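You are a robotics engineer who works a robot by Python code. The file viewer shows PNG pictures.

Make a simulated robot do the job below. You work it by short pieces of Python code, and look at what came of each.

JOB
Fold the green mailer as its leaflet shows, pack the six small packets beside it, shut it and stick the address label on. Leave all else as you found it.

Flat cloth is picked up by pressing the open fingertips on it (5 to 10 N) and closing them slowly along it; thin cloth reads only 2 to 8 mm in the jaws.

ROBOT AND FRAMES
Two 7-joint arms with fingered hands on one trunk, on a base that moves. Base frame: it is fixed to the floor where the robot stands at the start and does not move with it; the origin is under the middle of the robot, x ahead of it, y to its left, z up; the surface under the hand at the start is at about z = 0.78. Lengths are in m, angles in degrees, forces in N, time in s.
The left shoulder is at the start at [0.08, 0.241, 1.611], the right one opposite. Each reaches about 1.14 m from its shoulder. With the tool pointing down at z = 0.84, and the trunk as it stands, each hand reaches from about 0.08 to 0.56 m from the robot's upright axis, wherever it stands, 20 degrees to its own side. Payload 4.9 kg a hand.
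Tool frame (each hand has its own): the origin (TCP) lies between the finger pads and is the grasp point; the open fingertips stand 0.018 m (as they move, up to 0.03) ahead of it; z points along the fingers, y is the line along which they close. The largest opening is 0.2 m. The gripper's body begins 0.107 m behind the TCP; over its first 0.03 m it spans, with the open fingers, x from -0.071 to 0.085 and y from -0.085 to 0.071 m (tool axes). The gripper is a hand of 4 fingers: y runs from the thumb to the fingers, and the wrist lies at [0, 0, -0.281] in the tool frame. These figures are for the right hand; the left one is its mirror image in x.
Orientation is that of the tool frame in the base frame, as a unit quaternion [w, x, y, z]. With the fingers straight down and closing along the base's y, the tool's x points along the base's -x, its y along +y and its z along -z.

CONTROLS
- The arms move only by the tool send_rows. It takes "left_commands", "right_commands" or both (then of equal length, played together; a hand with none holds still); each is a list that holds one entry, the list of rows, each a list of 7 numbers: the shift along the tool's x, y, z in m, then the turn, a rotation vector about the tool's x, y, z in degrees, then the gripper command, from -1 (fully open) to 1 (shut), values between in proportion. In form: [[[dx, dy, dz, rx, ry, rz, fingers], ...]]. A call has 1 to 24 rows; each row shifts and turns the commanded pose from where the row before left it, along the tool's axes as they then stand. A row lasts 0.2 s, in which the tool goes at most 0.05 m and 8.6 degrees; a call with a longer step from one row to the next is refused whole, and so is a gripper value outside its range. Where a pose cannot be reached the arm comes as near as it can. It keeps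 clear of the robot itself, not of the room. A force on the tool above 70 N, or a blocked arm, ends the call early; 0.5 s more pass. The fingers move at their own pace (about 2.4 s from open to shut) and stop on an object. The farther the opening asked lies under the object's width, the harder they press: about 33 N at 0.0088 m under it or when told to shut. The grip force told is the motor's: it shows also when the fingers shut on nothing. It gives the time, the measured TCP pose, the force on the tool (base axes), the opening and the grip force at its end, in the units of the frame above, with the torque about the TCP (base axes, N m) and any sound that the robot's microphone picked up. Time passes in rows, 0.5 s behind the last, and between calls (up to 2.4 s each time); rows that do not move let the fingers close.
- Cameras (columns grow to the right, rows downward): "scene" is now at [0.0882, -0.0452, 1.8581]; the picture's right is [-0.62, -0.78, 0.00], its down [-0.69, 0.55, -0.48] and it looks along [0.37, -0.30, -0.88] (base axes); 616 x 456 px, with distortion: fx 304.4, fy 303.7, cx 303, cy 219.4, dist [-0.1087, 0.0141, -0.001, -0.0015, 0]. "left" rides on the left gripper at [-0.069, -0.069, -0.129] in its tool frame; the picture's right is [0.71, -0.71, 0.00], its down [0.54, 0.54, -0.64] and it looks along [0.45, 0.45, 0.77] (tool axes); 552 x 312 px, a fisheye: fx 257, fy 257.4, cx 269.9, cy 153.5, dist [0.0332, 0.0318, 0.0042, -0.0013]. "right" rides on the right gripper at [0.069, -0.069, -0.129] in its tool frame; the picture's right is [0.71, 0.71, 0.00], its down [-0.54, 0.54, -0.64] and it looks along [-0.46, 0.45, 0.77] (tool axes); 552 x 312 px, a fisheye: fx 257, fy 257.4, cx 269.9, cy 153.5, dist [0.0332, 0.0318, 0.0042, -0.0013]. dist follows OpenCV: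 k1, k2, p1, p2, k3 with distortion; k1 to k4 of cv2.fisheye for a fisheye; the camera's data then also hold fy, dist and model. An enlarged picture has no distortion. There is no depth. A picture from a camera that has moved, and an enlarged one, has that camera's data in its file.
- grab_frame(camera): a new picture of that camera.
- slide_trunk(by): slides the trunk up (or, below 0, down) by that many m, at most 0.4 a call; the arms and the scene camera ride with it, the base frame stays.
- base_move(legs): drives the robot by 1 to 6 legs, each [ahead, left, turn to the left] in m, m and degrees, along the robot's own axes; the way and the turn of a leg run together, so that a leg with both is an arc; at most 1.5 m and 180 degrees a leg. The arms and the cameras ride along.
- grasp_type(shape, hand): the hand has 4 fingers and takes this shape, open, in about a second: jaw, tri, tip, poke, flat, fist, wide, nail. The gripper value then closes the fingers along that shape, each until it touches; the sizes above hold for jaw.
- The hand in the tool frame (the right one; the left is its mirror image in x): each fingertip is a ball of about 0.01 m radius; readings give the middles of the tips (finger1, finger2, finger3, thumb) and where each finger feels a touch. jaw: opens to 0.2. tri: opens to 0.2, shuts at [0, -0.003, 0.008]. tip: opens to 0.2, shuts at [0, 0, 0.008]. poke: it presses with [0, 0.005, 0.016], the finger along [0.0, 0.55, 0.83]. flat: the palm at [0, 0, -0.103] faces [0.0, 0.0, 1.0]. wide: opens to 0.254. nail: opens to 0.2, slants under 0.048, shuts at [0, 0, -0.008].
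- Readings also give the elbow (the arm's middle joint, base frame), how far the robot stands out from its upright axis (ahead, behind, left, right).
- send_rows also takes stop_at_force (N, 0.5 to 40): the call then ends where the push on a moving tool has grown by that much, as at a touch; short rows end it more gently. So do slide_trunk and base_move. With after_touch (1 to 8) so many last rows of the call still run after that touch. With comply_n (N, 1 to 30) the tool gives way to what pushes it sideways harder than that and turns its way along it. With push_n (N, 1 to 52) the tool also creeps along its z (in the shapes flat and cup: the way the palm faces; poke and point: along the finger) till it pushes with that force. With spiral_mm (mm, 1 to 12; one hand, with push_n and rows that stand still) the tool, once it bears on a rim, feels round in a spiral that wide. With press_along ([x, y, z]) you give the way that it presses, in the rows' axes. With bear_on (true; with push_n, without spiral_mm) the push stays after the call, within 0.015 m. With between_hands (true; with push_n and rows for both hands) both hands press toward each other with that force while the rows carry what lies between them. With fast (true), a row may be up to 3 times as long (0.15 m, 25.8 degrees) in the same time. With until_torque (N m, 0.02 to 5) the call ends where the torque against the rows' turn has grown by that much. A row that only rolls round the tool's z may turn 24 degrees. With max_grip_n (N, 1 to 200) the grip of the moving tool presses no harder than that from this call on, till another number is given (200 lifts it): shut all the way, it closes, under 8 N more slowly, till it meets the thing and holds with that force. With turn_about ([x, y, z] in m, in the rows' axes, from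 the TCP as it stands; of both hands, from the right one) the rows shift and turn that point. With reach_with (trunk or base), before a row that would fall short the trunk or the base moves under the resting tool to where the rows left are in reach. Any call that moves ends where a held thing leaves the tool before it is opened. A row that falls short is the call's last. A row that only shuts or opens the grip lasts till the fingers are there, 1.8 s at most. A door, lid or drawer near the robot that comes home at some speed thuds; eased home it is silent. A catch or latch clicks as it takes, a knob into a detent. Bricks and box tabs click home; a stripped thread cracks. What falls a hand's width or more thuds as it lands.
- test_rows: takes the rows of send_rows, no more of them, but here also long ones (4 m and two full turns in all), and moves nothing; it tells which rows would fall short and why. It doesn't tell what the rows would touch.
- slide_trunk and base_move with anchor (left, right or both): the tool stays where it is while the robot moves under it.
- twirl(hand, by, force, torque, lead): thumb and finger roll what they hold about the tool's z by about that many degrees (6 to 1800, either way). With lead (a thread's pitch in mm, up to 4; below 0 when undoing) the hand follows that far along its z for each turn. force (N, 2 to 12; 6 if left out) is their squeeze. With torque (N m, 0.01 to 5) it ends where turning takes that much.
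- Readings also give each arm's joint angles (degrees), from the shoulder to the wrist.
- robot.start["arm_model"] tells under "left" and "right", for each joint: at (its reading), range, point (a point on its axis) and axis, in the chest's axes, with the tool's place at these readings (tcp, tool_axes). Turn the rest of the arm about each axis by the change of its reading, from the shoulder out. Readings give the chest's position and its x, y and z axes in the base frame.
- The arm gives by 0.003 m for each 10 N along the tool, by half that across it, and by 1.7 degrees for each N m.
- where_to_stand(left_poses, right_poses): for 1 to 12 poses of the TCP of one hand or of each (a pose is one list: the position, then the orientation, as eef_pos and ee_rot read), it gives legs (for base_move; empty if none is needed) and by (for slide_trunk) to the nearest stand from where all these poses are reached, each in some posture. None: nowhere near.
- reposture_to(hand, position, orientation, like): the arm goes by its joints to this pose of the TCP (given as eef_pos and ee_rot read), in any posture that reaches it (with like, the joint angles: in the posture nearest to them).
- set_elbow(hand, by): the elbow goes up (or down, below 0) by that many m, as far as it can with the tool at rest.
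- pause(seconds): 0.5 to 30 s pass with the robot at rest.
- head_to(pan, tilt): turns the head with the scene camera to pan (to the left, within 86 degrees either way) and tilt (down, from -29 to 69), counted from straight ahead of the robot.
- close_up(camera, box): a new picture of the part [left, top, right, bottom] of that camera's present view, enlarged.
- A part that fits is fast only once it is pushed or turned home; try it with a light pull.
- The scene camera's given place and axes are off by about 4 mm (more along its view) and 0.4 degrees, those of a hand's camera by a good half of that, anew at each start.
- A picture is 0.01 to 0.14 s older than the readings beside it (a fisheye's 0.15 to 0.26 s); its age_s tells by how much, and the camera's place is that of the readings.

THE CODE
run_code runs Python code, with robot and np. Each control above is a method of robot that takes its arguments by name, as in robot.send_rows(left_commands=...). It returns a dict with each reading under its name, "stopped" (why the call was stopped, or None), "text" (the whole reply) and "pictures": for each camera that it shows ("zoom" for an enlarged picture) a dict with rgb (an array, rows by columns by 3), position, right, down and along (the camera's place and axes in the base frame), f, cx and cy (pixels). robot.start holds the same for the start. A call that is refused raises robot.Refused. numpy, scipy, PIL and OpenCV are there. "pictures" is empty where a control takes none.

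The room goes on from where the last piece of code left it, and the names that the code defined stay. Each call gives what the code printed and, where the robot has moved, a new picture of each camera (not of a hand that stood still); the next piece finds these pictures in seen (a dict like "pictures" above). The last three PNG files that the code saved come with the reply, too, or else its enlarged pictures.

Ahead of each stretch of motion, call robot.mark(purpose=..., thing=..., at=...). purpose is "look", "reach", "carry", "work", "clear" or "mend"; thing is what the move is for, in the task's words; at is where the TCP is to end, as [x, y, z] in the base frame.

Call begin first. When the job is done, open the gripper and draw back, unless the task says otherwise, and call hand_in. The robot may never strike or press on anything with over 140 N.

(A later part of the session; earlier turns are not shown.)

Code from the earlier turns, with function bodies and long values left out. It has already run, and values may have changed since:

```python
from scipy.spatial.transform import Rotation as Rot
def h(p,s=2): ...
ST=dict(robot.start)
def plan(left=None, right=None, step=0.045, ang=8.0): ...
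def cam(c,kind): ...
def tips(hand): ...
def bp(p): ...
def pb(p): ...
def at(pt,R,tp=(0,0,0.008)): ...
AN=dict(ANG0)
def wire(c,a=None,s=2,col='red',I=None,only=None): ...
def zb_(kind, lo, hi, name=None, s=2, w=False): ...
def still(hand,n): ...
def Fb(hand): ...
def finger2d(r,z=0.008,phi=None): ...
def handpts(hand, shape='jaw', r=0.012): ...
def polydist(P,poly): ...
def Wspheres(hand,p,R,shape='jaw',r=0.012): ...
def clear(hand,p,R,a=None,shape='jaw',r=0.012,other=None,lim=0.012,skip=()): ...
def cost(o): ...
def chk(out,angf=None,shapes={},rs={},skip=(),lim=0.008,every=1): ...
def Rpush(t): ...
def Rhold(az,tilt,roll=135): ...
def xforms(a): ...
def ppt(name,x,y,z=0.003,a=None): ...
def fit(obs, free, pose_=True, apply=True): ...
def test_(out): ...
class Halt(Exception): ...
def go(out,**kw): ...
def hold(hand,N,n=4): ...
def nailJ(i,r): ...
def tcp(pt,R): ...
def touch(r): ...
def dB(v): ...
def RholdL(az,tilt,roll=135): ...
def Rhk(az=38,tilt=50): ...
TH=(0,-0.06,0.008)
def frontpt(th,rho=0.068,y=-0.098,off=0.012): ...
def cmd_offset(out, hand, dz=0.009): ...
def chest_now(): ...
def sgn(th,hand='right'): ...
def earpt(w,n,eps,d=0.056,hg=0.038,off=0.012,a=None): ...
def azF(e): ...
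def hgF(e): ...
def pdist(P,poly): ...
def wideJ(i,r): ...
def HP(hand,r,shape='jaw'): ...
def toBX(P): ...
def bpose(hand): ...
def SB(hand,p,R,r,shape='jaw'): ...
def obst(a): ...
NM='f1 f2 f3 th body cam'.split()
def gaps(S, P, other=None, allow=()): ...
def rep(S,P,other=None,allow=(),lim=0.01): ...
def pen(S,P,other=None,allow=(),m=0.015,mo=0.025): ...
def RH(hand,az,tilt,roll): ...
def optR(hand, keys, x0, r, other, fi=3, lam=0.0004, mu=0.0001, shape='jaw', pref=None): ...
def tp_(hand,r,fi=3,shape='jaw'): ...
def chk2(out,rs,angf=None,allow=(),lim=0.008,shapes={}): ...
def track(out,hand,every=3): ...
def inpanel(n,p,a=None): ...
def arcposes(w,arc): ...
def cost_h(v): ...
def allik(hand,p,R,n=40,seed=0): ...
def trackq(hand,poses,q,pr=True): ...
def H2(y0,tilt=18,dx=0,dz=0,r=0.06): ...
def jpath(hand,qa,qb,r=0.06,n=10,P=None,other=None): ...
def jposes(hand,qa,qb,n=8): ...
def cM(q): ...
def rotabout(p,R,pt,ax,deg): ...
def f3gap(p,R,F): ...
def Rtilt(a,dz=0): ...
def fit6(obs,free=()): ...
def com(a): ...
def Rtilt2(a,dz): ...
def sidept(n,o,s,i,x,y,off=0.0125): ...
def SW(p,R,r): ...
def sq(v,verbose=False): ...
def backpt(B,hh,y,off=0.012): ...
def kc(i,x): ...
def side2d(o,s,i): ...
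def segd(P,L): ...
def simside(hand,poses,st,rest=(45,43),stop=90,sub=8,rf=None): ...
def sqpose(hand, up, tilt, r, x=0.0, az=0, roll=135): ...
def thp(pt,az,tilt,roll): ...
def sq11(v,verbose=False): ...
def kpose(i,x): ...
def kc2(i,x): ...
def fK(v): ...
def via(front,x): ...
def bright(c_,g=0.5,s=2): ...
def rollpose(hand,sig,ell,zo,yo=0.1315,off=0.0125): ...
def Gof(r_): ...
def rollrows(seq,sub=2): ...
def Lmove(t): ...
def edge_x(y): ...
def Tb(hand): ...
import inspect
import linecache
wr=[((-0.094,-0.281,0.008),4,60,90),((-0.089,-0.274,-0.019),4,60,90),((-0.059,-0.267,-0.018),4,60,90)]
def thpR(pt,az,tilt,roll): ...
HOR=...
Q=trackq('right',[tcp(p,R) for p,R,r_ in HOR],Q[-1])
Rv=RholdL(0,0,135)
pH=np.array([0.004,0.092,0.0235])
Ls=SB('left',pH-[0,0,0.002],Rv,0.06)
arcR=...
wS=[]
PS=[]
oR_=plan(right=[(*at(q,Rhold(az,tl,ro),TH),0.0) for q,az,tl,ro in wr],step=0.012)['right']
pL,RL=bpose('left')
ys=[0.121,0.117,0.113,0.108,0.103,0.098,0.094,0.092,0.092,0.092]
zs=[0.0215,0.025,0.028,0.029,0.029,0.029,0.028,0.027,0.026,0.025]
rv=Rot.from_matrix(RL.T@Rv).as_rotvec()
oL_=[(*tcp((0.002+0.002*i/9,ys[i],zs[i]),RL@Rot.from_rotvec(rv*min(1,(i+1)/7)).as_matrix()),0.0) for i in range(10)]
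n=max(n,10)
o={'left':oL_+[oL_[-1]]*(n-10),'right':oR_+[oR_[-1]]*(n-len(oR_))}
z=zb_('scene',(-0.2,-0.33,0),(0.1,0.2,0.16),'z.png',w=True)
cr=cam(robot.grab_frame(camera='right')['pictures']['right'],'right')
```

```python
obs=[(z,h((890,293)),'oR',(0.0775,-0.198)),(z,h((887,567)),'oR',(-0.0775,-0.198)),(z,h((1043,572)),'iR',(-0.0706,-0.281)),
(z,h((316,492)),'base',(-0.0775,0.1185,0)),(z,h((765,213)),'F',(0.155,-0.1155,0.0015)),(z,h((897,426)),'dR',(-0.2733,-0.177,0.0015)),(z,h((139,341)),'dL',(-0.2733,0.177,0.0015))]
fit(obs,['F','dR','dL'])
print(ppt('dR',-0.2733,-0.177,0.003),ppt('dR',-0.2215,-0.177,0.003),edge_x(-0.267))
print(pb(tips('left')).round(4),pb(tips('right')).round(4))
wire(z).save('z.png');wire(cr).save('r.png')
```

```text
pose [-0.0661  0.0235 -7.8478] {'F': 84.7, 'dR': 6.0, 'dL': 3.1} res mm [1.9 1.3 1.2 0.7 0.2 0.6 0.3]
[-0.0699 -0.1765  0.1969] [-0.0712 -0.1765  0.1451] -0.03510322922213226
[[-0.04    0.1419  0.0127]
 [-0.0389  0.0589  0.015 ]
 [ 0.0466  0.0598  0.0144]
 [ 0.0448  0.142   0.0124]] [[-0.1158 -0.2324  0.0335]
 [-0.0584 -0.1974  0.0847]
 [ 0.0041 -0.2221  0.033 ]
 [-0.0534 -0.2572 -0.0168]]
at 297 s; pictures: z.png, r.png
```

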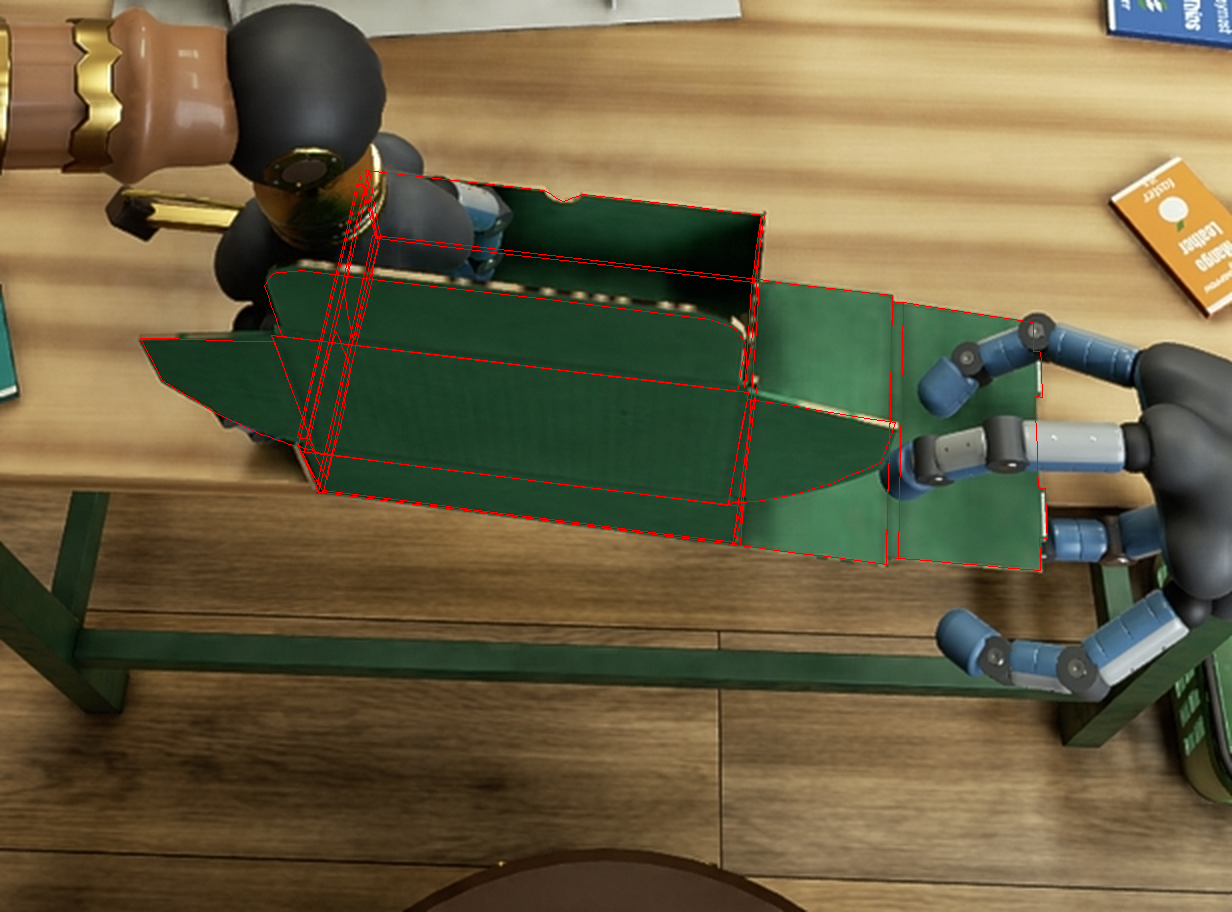

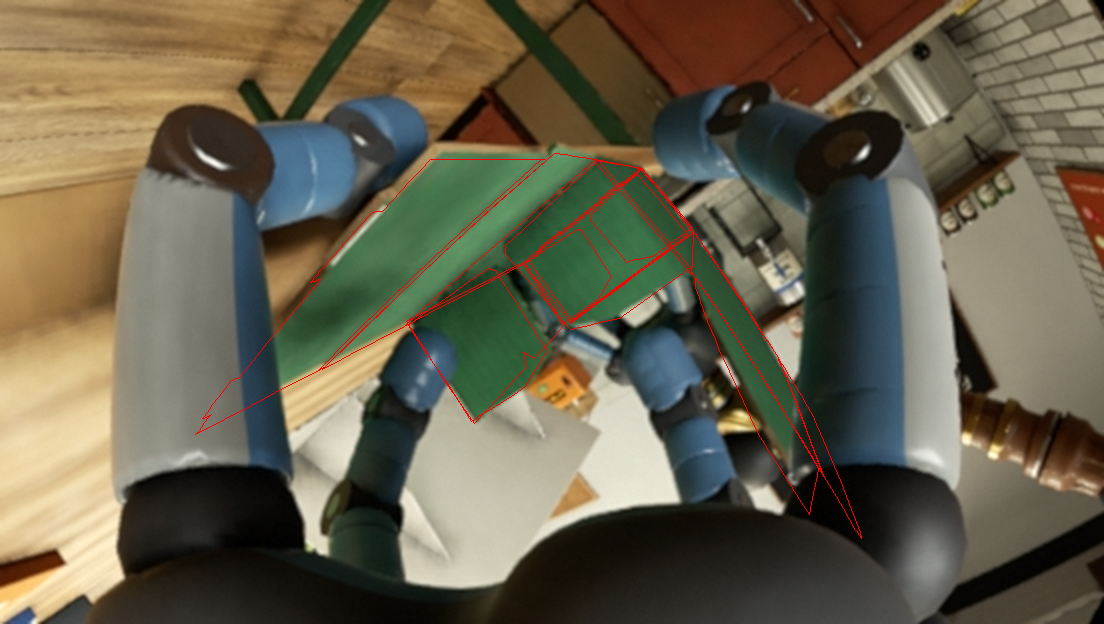

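```python
arcR=[(2,0,-0.053,0.261,4,60,90),(9,0,-0.052,0.264,4,60,90),(18,0,-0.04,0.264,4,60,90),(30,0,-0.02,0.263,4,60,90),(43,0,0.0,0.262,4,60,90),(55,0,0.012,0.262,4,61,90)]
Ls=SB('left',*bpose('left'),0.06);wS=[]
for o_,s_,x,y,az,tl,ro in arcR:
    q,a=sidept('R',o_,s_,0,x,y);R=Rhold(az,tl,ro);wS.append(at(q,R,TH));print(o_,s_,q.round(3),rep(SB('right',q-R@TH,R,0.06),obst(a),Ls,[('iR',3)],0.02))
o=plan(right=wS,step=0.022)
robot.mark(purpose='work',thing='right side wall of the mailer',at=wS[-1][0].tolist())
r=go(o)
print(pb(tips('left')).round(4),pb(tips('right')).round(4),Fb('left'),Fb('right'),touch(r))
AN['oR']=55
z=zb_('scene',(-0.2,-0.33,0),(0.1,0.2,0.16),'z.png',w=True)
cr=cam(robot.grab_frame(camera='right')['pictures']['right'],'right');wire(cr).save('r.png')
print(pb(cr['position']))
zr=zb_('right',(-0.09,-0.22,0.08),(-0.05,-0.12,0.17));wire(zr,I=bright(zr,0.7),only=['dR','iR','oR']).save('c.png')
```

```text
2 0 [-0.053 -0.261 -0.006] {'iR': (-8, 'th'), 'table': (5, 'th')}
9 0 [-0.052 -0.264  0.012] {'iR': (-3, 'th'), 'table': (8, 'th')}
18 0 [-0.04  -0.261  0.035] {'iR': (0, 'th')}
30 0 [-0.02  -0.25   0.063] {'iR': (6, 'th')}
43 0 [ 0.    -0.232  0.09 ] {'iR': (11, 'th'), 'dR': (19, 'f1')}
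55 0 [ 0.012 -0.211  0.112] {'iR': (15, 'th'), 'dR': (11, 'f1')}
right err mm [-0.4 -1.9  1.2] deg 0.43
right p [ 0.8224 -0.5204  0.9494] F [0.5, 0.1, 0.0] T [0.0, -0.03, -0.04] w 0.0991 0.1 q [86.7, 62.1, -127.5, 110.2, 116.7, -43.0, -88.6] el [1.2962, -0.2039, 1.2556]
  > left_touch: [-, [-0.0057, 0.0602, 0.0192], [0.0591, -0.0052, 0.0191], -]
  > right_touch: [-, -, -, [-0.0016, -0.0528, 0.013]]
[[-0.0389  0.1434  0.0124]
 [-0.0383  0.0585  0.0147]
 [ 0.0465  0.0597  0.0154]
 [ 0.046   0.1431  0.0125]] [[-0.0505 -0.1849  0.1656]
 [ 0.0073 -0.1512  0.2173]
 [ 0.0695 -0.1753  0.1649]
 [ 0.0114 -0.2096  0.113 ]] [-1.9621  4.626  20.1   ] [-0.3906 -0.3278  0.    ] ['left_touch: [-, [-0.0057, 0.0602, 0.0192], [0.0591, -0.0052, 0.0191], -]', 'right_touch: [-, -, -, [-0.0016, -0.0528, 0.013]]']
[-0.0472 -0.3353  0.1719]
at 299 s; pictures: scene, right, z.png, r.png, c.png
```

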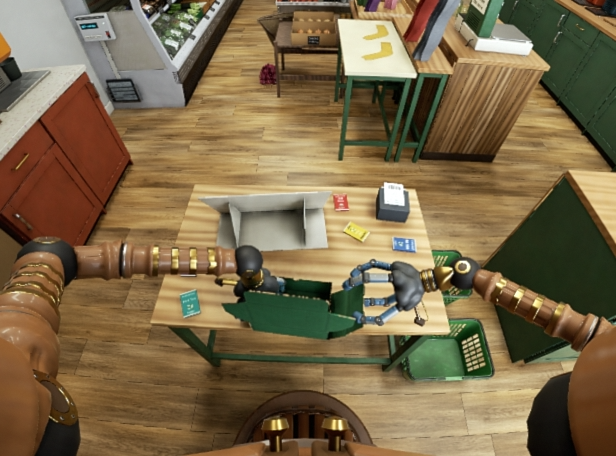

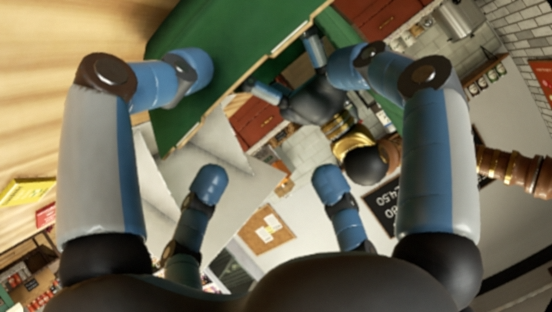

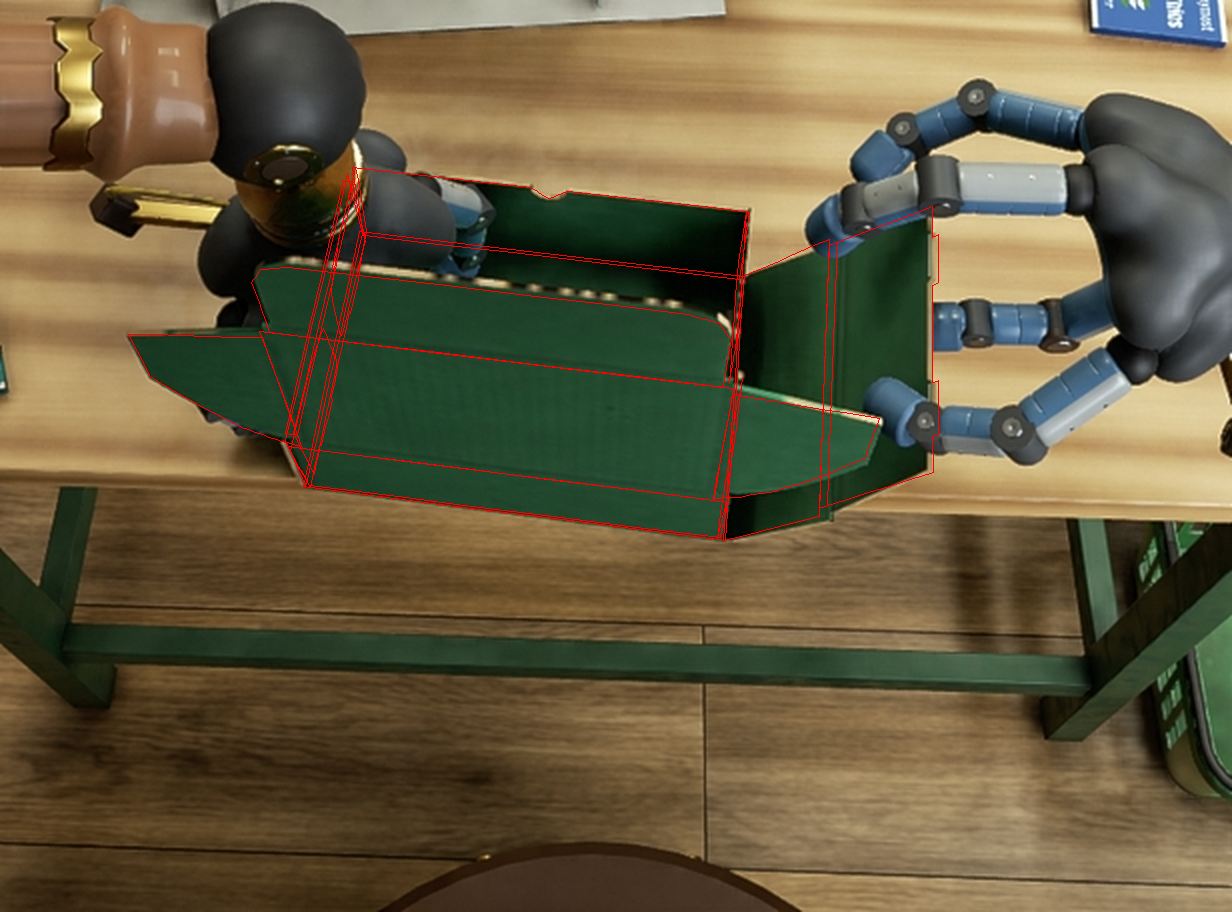

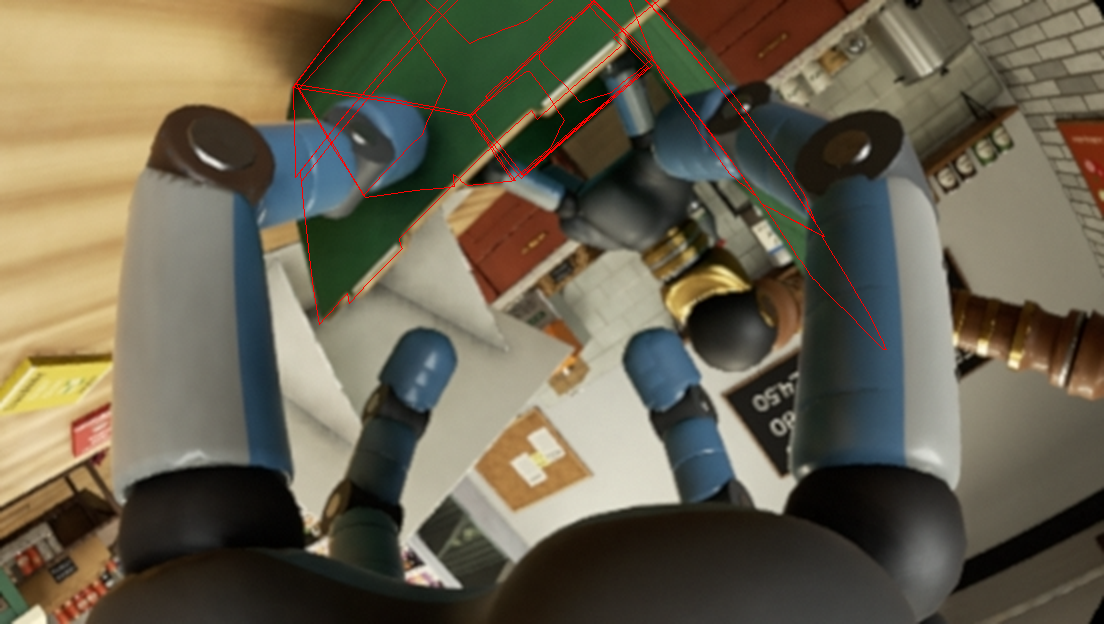

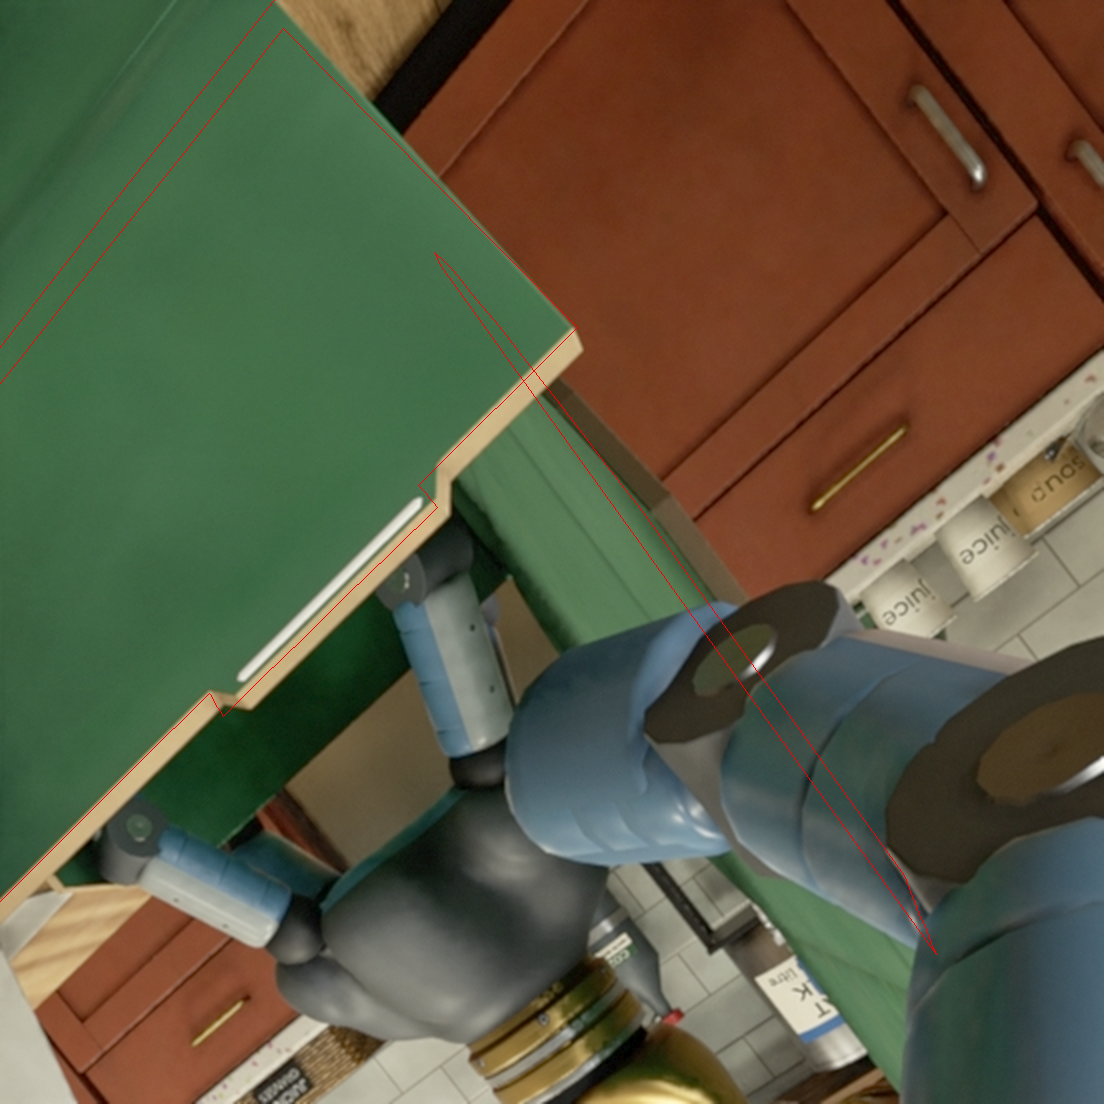

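```python
for o_ in (58,62,66,70,74,78,82,86,90):
    row=[]
    for x in(0.0,0.005,0.01,0.015,0.02,0.03,0.04):
        q,a=sidept('R',o_,0,0,x,0.262);R=Rhold(4,62,90);S=SB('right',q-R@TH,R,0.06);S=S[S[:,4]==0]
        X=np.linalg.inv(xforms(a)['dR']);L=S[:,:3]@X[:3,:3].T+X[:3,3]
        dy=np.maximum(0,-L[:,1]-0.177);ok=dy<S[:,3]
        g=(L[ok,2]-0.003-np.sqrt(S[ok,3]**2-dy[ok]**2)).min() if ok.any() else np.nan
        row.append(round(g*1000,1))
    print(o_,row,S[15,:3].round(3))
```

```text
58 [np.float64(-1.8), np.float64(3.5), np.float64(8.8), np.float64(14.2), np.float64(19.6), np.float64(30.6), np.float64(42.0)] [-0.022 -0.181  0.17 ]
62 [np.float64(-3.7), np.float64(1.6), np.float64(6.8), np.float64(12.1), np.float64(17.3), np.float64(27.3), np.float64(37.3)] [-0.022 -0.173  0.175]
66 [np.float64(-5.5), np.float64(-0.4), np.float64(4.8), np.float64(10.0), np.float64(15.3), np.float64(25.8), np.float64(35.8)] [-0.022 -0.164  0.18 ]
70 [np.float64(-9.3), np.float64(-3.6), np.float64(2.2), np.float64(8.0), np.float64(13.2), np.float64(23.6), np.float64(34.2)] [-0.022 -0.155  0.185]
74 [np.float64(-16.9), np.float64(-11.5), np.float64(-6.1), np.float64(-0.6), np.float64(4.9), np.float64(16.3), np.float64(27.6)] [-0.022 -0.146  0.189]
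78 [np.float64(-23.6), np.float64(-18.4), np.float64(-13.2), np.float64(-8.0), np.float64(-2.7), np.float64(8.0), np.float64(18.9)] [-0.022 -0.137  0.192]
82 [np.float64(-29.6), np.float64(-24.6), np.float64(-19.5), np.float64(-14.4), np.float64(-9.3), np.float64(1.0), np.float64(11.5)] [-0.022 -0.127  0.195]
86 [np.float64(-28.8), np.float64(-23.8), np.float64(-18.8), np.float64(-13.8), np.float64(-8.9), np.float64(1.1), np.float64(11.0)] [-0.022 -0.117  0.197]
90 [np.float64(-27.8), np.float64(-22.8), np.float64(-17.8), np.float64(-12.8), np.float64(-7.9), np.float64(2.1), np.float64(12.0)] [-0.022 -0.107  0.198]
at 299 s; pictures: none, as the robot has not moved
```

```python
arcR=[(60,0,0.004,0.262,4,62,90),(64,0,0.0,0.262,4,62,90),(68,0,0.001,0.262,4,62,90),(72,0,0.008,0.262,4,62,90),(77,0,0.02,0.262,4,62,90),(83,0,0.034,0.262,5,63,90),(90,0,0.045,0.261,6,64,90),(90,14,0.046,0.26,7,63,91)]
wS=[]
for o_,s_,x,y,az,tl,ro in arcR:
    q,a=sidept('R',o_,s_,0,x,y);R=Rhold(az,tl,ro);wS.append(at(q,R,TH))
o=plan(right=wS,step=0.022)
robot.mark(purpose='work',thing='right side wall of the mailer',at=wS[-1][0].tolist())
r=go(o)
print(pb(tips('left')).round(4),pb(tips('right')).round(4),Fb('left'),Fb('right'),touch(r))
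AN.update(oR=90,sR=7,iR=7)
z=zb_('scene',(-0.15,-0.25,0),(0.1,0.15,0.16),'z.png',w=True)
cr=cam(robot.grab_frame(camera='right')['pictures']['right'],'right');wire(cr).save('r.png')
c=cam(robot.grab_frame(camera='left')['pictures']['left'],'left');wire(c,I=bright(c,0.7)).save('l.png')
```

```text
right err mm [4.3 2.9 0.5] deg 0.43
right p [ 0.7542 -0.582   0.9818] F [0.4, 0.1, 0.5] T [0.08, 0.01, 0.0] w 0.0985 0.0 q [75.1, 59.7, -121.8, 109.4, 115.7, -39.5, -82.6] el [1.2126, -0.2052, 1.2447]
  > left_touch: [-, [-0.0032, 0.0597, 0.0199], [0.0602, -0.0046, 0.0193], -]
  > right_touch: [-, -, -, [-0.0057, -0.0638, 0.0182]]
[[-0.0391  0.1435  0.0121]
 [-0.0379  0.0575  0.0149]
 [ 0.0466  0.0592  0.0141]
 [ 0.0458  0.1432  0.012 ]] [[-0.0202 -0.1009  0.1973]
 [ 0.0352 -0.0668  0.2512]
 [ 0.0991 -0.0855  0.1987]
 [ 0.0438 -0.1193  0.1442]] [-1.3776  3.3499 18.6   ] [-0.3029 -0.2798  0.5   ] ['left_touch: [-, [-0.0032, 0.0597, 0.0199], [0.0602, -0.0046, 0.0193], -]', 'right_touch: [-, -, -, [-0.0057, -0.0638, 0.0182]]']
at 301 s; pictures: scene, right, z.png, r.png, l.png
```

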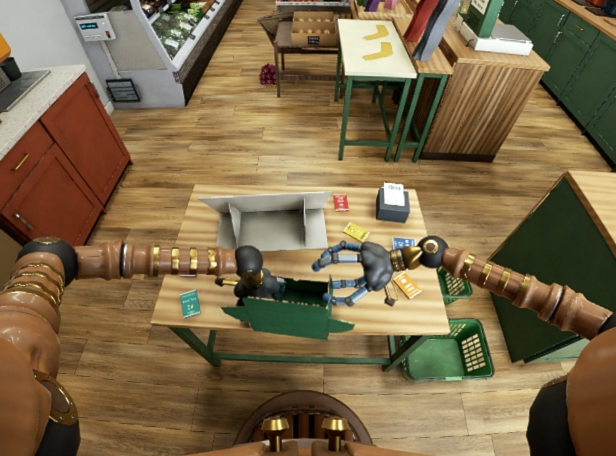

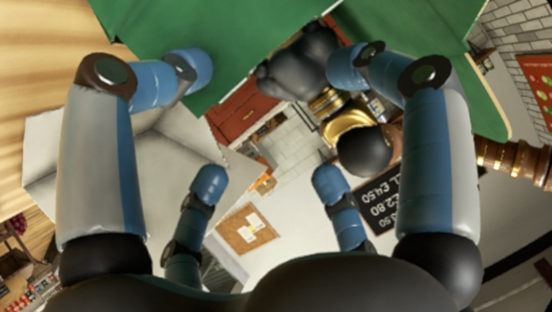

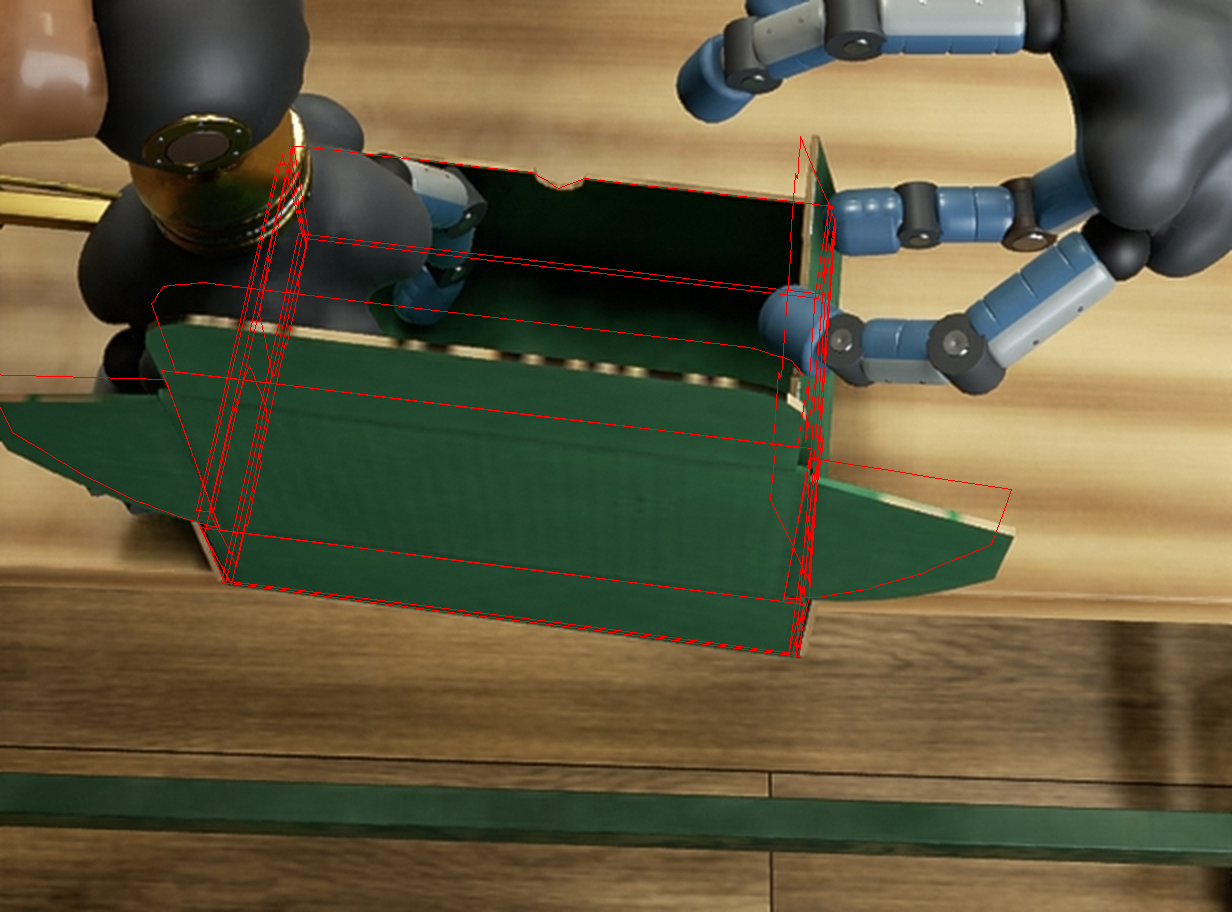

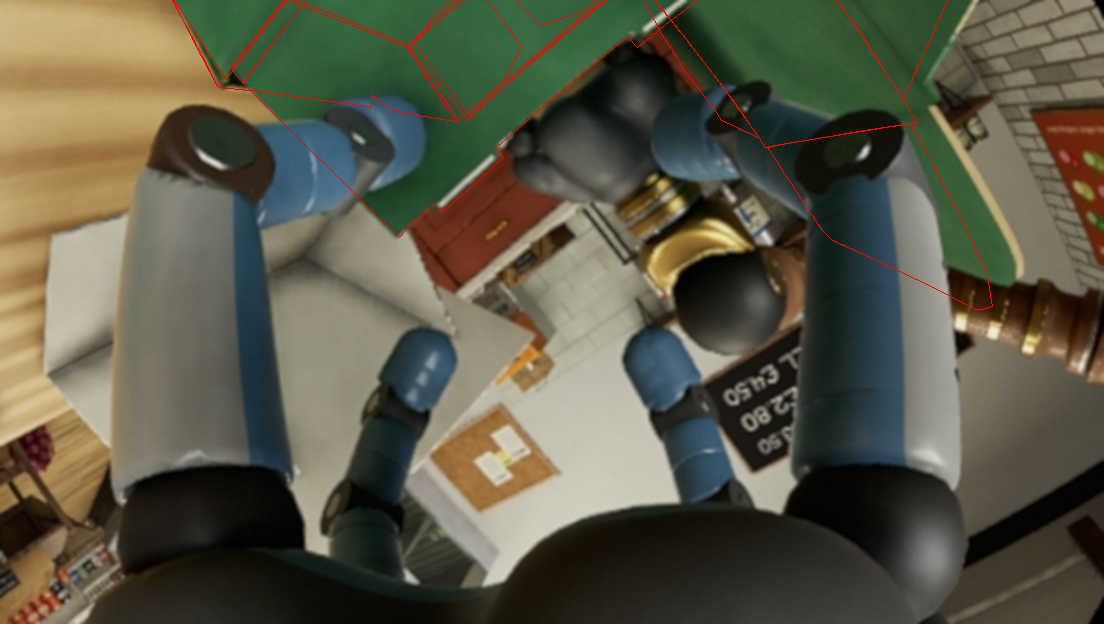

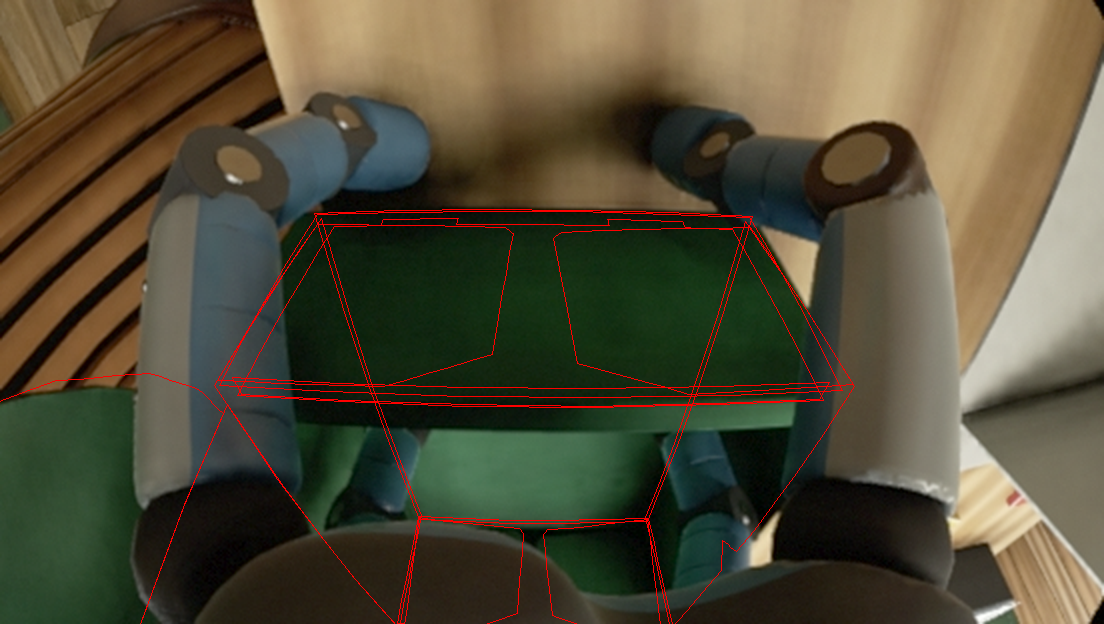

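```python
AN.update(lid=1.5,dR=0)
Ls=SB('left',*bpose('left'),0.06);PS=[(*bpose('right'),0.06)]
for o_,s_,x,y,az,tl,ro in [(90,40,0.045,0.258,8,60,93),(90,58,0.044,0.256,9,57,96),(90,74,0.044,0.254,9,53,99),(90,88,0.044,0.252,8,49,102)]:
    q,a=sidept('R',o_,s_,0,x,y);R=Rhold(az,tl,ro);PS.append((q-R@TH,R,0.06))
HOR=[thpR((0.044,-0.083,0.120),7,46,110),thpR((0.044,-0.107,0.114),5,45,121),thpR((0.044,-0.126,0.096),2,45,131),sqpose('right',(0.074,0.121),46,0.06,x=0.002),sqpose('right',(0.078,0.110),48,0.06,x=0.002)]
for p,R,r_ in PS+HOR: print(rep(SB('right',p,R,0.06),{k:v for k,v in obst(AN).items() if k in('lid','dR','B','F','tuck') or k.startswith('leaf')},Ls,lim=0.03))
st=simside('right',PS+HOR,(90,12))
o=plan(right=[tcp(p,R) for p,R,r_ in PS[1:]+HOR],step=0.018);track(o,'right');print(test_(o)['text'][:80],len(o['right']))
```

```text
{}
{'dR': (29, 'f1')}
{'lid': (25, 'f1'), 'dR': (25, 'f1')}
{'lid': (22, 'f1'), 'dR': (23, 'f1')}
{'lid': (19, 'f1'), 'dR': (21, 'f1')}
{'lid': (17, 'f1'), 'dR': (15, 'f1')}
{'lid': (29, 'f1'), 'dR': (11, 'f1')}
{'lid': (17, 'f2'), 'tuck': (20, 'f2'), 'dR': (12, 'f1')}
{'F': (29, 'th'), 'lid': (10, 'f2'), 'dR': (11, 'f2')}
{'F': (29, 'th'), 'lid': (10, 'f2'), 'dR': (10, 'f2')}
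1 o,sigma [89. 45.] edge [0.064 0.144] touch ['th'] tips [[-0.021, -0.07, 0.184], [0.03, -0.031, 0.239], [0.097, -0.05, 0.19], [0.045, -0.09, 0.135]]
2 o,sigma [90. 61.] edge [0.046 0.124] touch ['th'] tips [[-0.026, -0.058, 0.167], [0.021, -0.014, 0.222], [0.091, -0.032, 0.178], [0.044, -0.076, 0.122]]
3 o,sigma [90. 78.] edge [0.038 0.102] touch ['th'] tips [[-0.028, -0.049, 0.148], [0.014, -0.001, 0.203], [0.087, -0.02, 0.163], [0.044, -0.068, 0.108]]
4 o,sigma [90. 93.] edge [0.035 0.081] touch ['th'] tips [[-0.031, -0.045, 0.13], [0.009, 0.008, 0.184], [0.083, -0.012, 0.149], [0.044, -0.065, 0.095]]
5 o,sigma [81. 75.] edge [0.057 0.118] touch ['th'] tips [[-0.035, -0.068, 0.146], [-0.006, -0.01, 0.201], [0.073, -0.026, 0.175], [0.044, -0.083, 0.12]]
6 o,sigma [80. 69.] edge [0.063 0.126] touch ['th'] tips [[-0.039, -0.1, 0.129], [-0.024, -0.04, 0.187], [0.059, -0.047, 0.172], [0.044, -0.107, 0.114]]
7 o,sigma [89. 57.] edge [0.053 0.131] touch ['th'] tips [[-0.041, -0.125, 0.1], [-0.037, -0.065, 0.16], [0.048, -0.066, 0.156], [0.044, -0.126, 0.096]]
8 o,sigma [90. 63.] edge [0.045 0.122] touch ['f2', 'f3'] tips [[-0.04, -0.133, 0.06], [-0.04, -0.074, 0.121], [0.044, -0.074, 0.121], [0.044, -0.133, 0.06]]
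9 o,sigma [90. 74.] edge [0.039 0.108] touch ['f2', 'f3'] tips [[-0.04, -0.135, 0.047], [-0.04, -0.078, 0.11], [0.044, -0.078, 0.11], [0.044, -0.135, 0.047]]
0 [  72.   60. -121.  108.  114.  -38.  -81.] err 0.0 0.0 elbow [-0.16 -0.64  0.47]
3 [  65.   62. -122.  108.  107.  -34.  -77.] err 0.0 0.0 elbow [-0.12 -0.62  0.48]
6 [  57.   65. -126.  109.   92.  -28.  -64.] err 0.0 0.0 elbow [-0.07 -0.6   0.5 ]
9 [  59.   71. -128.  116.   83.  -27.  -65.] err 0.0 0.0 elbow [-0.07 -0.62  0.54]
12 [  62.   72. -134.  116.   78.  -21.  -77.] err 0.0 0.0 elbow [-0.09 -0.64  0.54]
15 [  63.   69. -137.  112.   80.  -17.  -85.] err 0.0 0.0 elbow [-0.1  -0.64  0.53]
16 [  66.   66. -137.  109.   90.  -18.  -98.] err 0.0 0.0 elbow [-0.12 -0.64  0.5 ]
every row is in reach
right fingertips at the last pose, as now bent (base frame 17
at 301 s; pictures: scene
```

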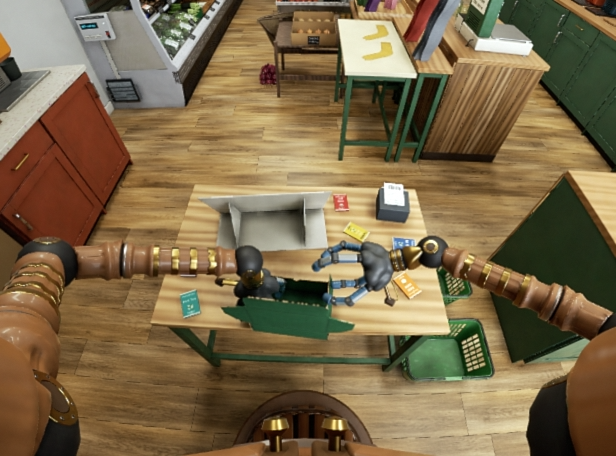

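```python
robot.mark(purpose='work',thing='right inner wall of the mailer',at=o['right'][-1][0].tolist())
r=go(o)
print(pb(tips('left')).round(4),pb(tips('right')).round(4),Fb('left'),Fb('right'),touch(r))
AN.update(oR=90,sR=37,iR=37)
z=zb_('scene',(-0.12,-0.2,0),(0.1,0.1,0.16),'z.png',w=True)
cr=cam(robot.grab_frame(camera='right')['pictures']['right'],'right');wire(cr,I=bright(cr,0.7)).save('r.png')
zl=zb_('left',(-0.09,-0.13,0),(0.09,-0.03,0.11));wire(zl,I=bright(zl),only=['eBR','eFR','iR','base']).save('l.png')
```

```text
right err mm [ 1.  -1.8 18.5] deg 2.58
right p [ 0.7944 -0.5917  0.8823] F [1.8, 12.2, 52.1] T [0.13, -1.05, 1.53] w 0.106 0.1 q [60.5, 71.7, -138.2, 111.5, 95.1, -14.8, -98.9] el [1.1195, -0.1681, 1.321]
  > left_touch: [-, [-0.0013, 0.0594, 0.0193], [0.0594, -0.0053, 0.0196], -]
  > right_touch: [[0.0403, 0.0103, 0.0106], -, [-0.0827, 0.0034, 0.0196], -]
[[-0.0394  0.1411  0.0108]
 [-0.0392  0.0577  0.0129]
 [ 0.0449  0.0582  0.014 ]
 [ 0.0443  0.1419  0.0113]] [[-0.0386 -0.1287  0.0858]
 [-0.0443 -0.0799  0.1283]
 [ 0.0504 -0.0607  0.1414]
 [ 0.0433 -0.1314  0.0645]] [-0.3647  3.7904 19.3   ] [  4.2788 -11.566   52.1   ] ['left_touch: [-, [-0.0013, 0.0594, 0.0193], [0.0594, -0.0053, 0.0196], -]', 'right_touch: [[0.0403, 0.0103, 0.0106], -, [-0.0827, 0.0034, 0.0196], -]']
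at 306 s; pictures: scene, right, z.png, r.png, l.png
```

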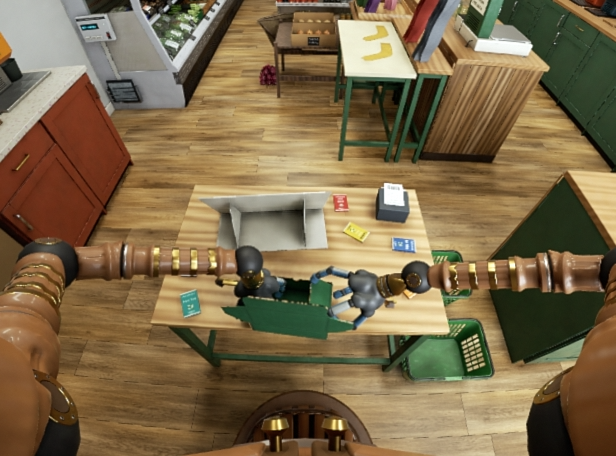

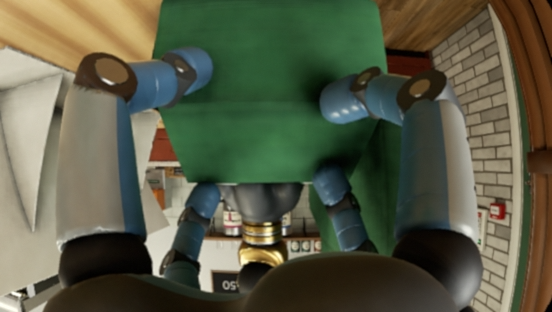

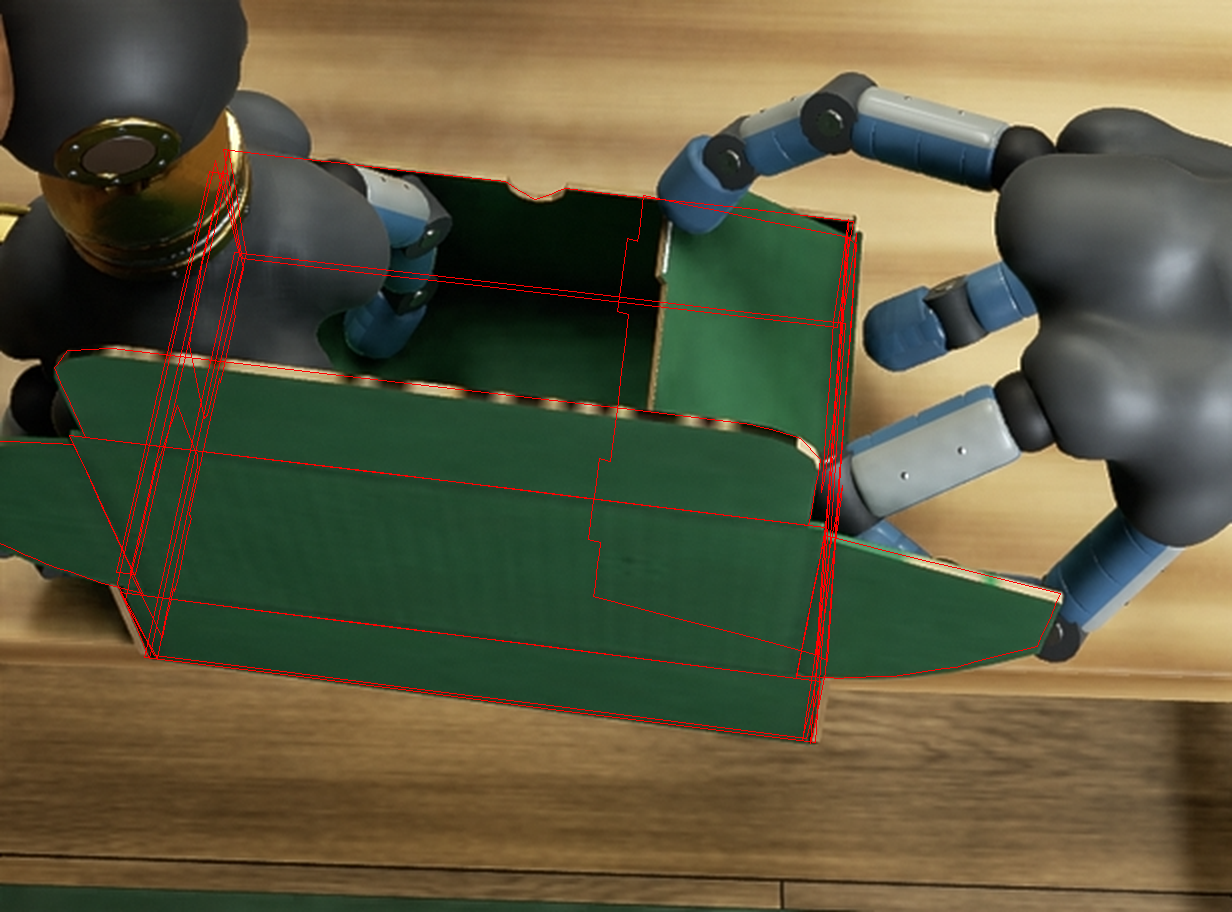

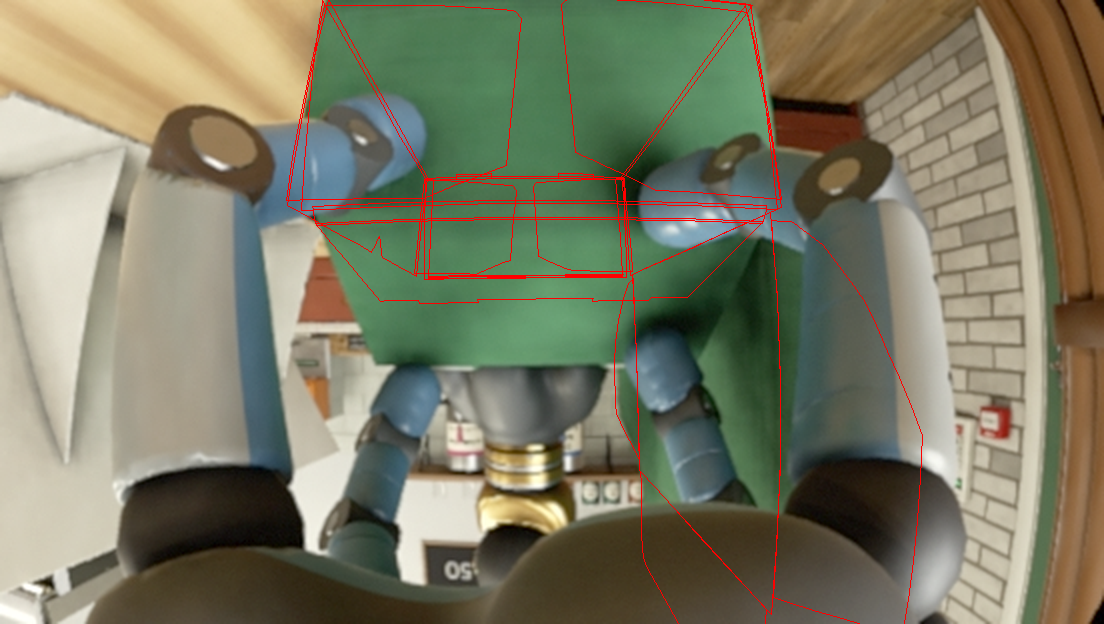

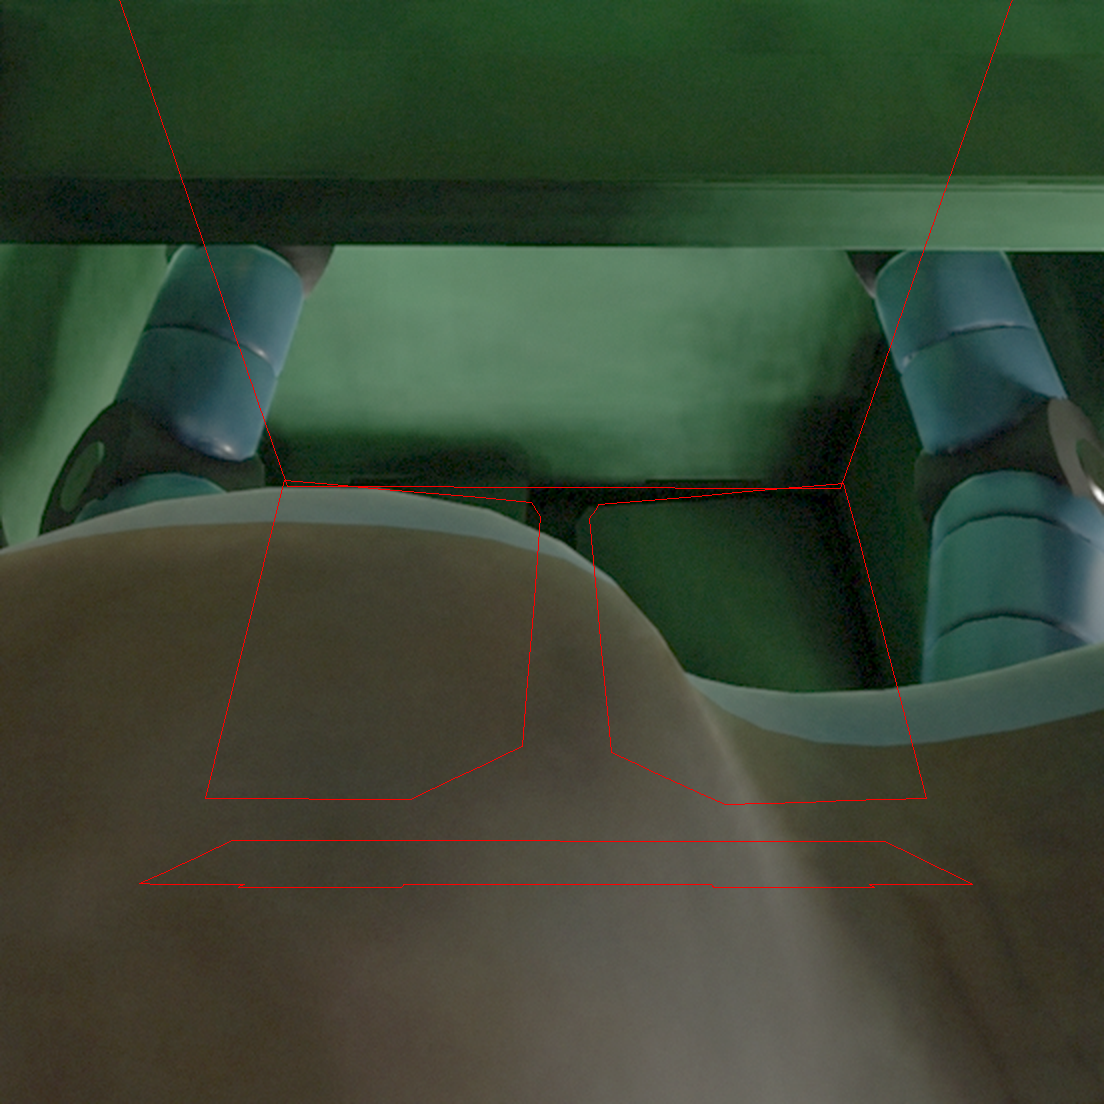

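```python
p,R=bpose('right')
for t in([0.0403,0.0103,0.0106],[-0.0827,0.0034,0.0196]): print(p+R@np.array(t))
print(ST['right_fingertips'],Tb('right'))
fit([(cr,h((375,363)),'iR',(0.0706,-0.281,0.0)),(z,h((665,281)),'iR',(0.026,-0.281,0.0015)),(z,h((860,232)),'oR',(0.0775,-0.198,0.0))],['oR','sR','iR'],pose_=False,apply=False)
zr=zb_('right',(-0.09,-0.14,0.06),(0.09,-0.04,0.16));bright(zr,0.7).save('r.png')
z2=zb_('scene',(0.02,-0.1,0.11),(0.09,-0.03,0.16),'z.png')
```

```text
[-0.0356 -0.1192  0.08  ]
[ 0.0543 -0.0534  0.1333]
[[0.0443, 0.0113, -0.0002], [0.0017, 0.0598, 0.0074], [-0.0804, 0.0073, 0.0089], [-0.0003, -0.0601, 0.0088]] [-0.6182  0.8586  1.53  ]
pose [  -0.0661   -1.2059 -206.2183] {'oR': 91.4, 'sR': 26.2, 'iR': 25.8} res mm [0.8 1.3 0.5]
at 306 s; pictures: r.png, z.png
```

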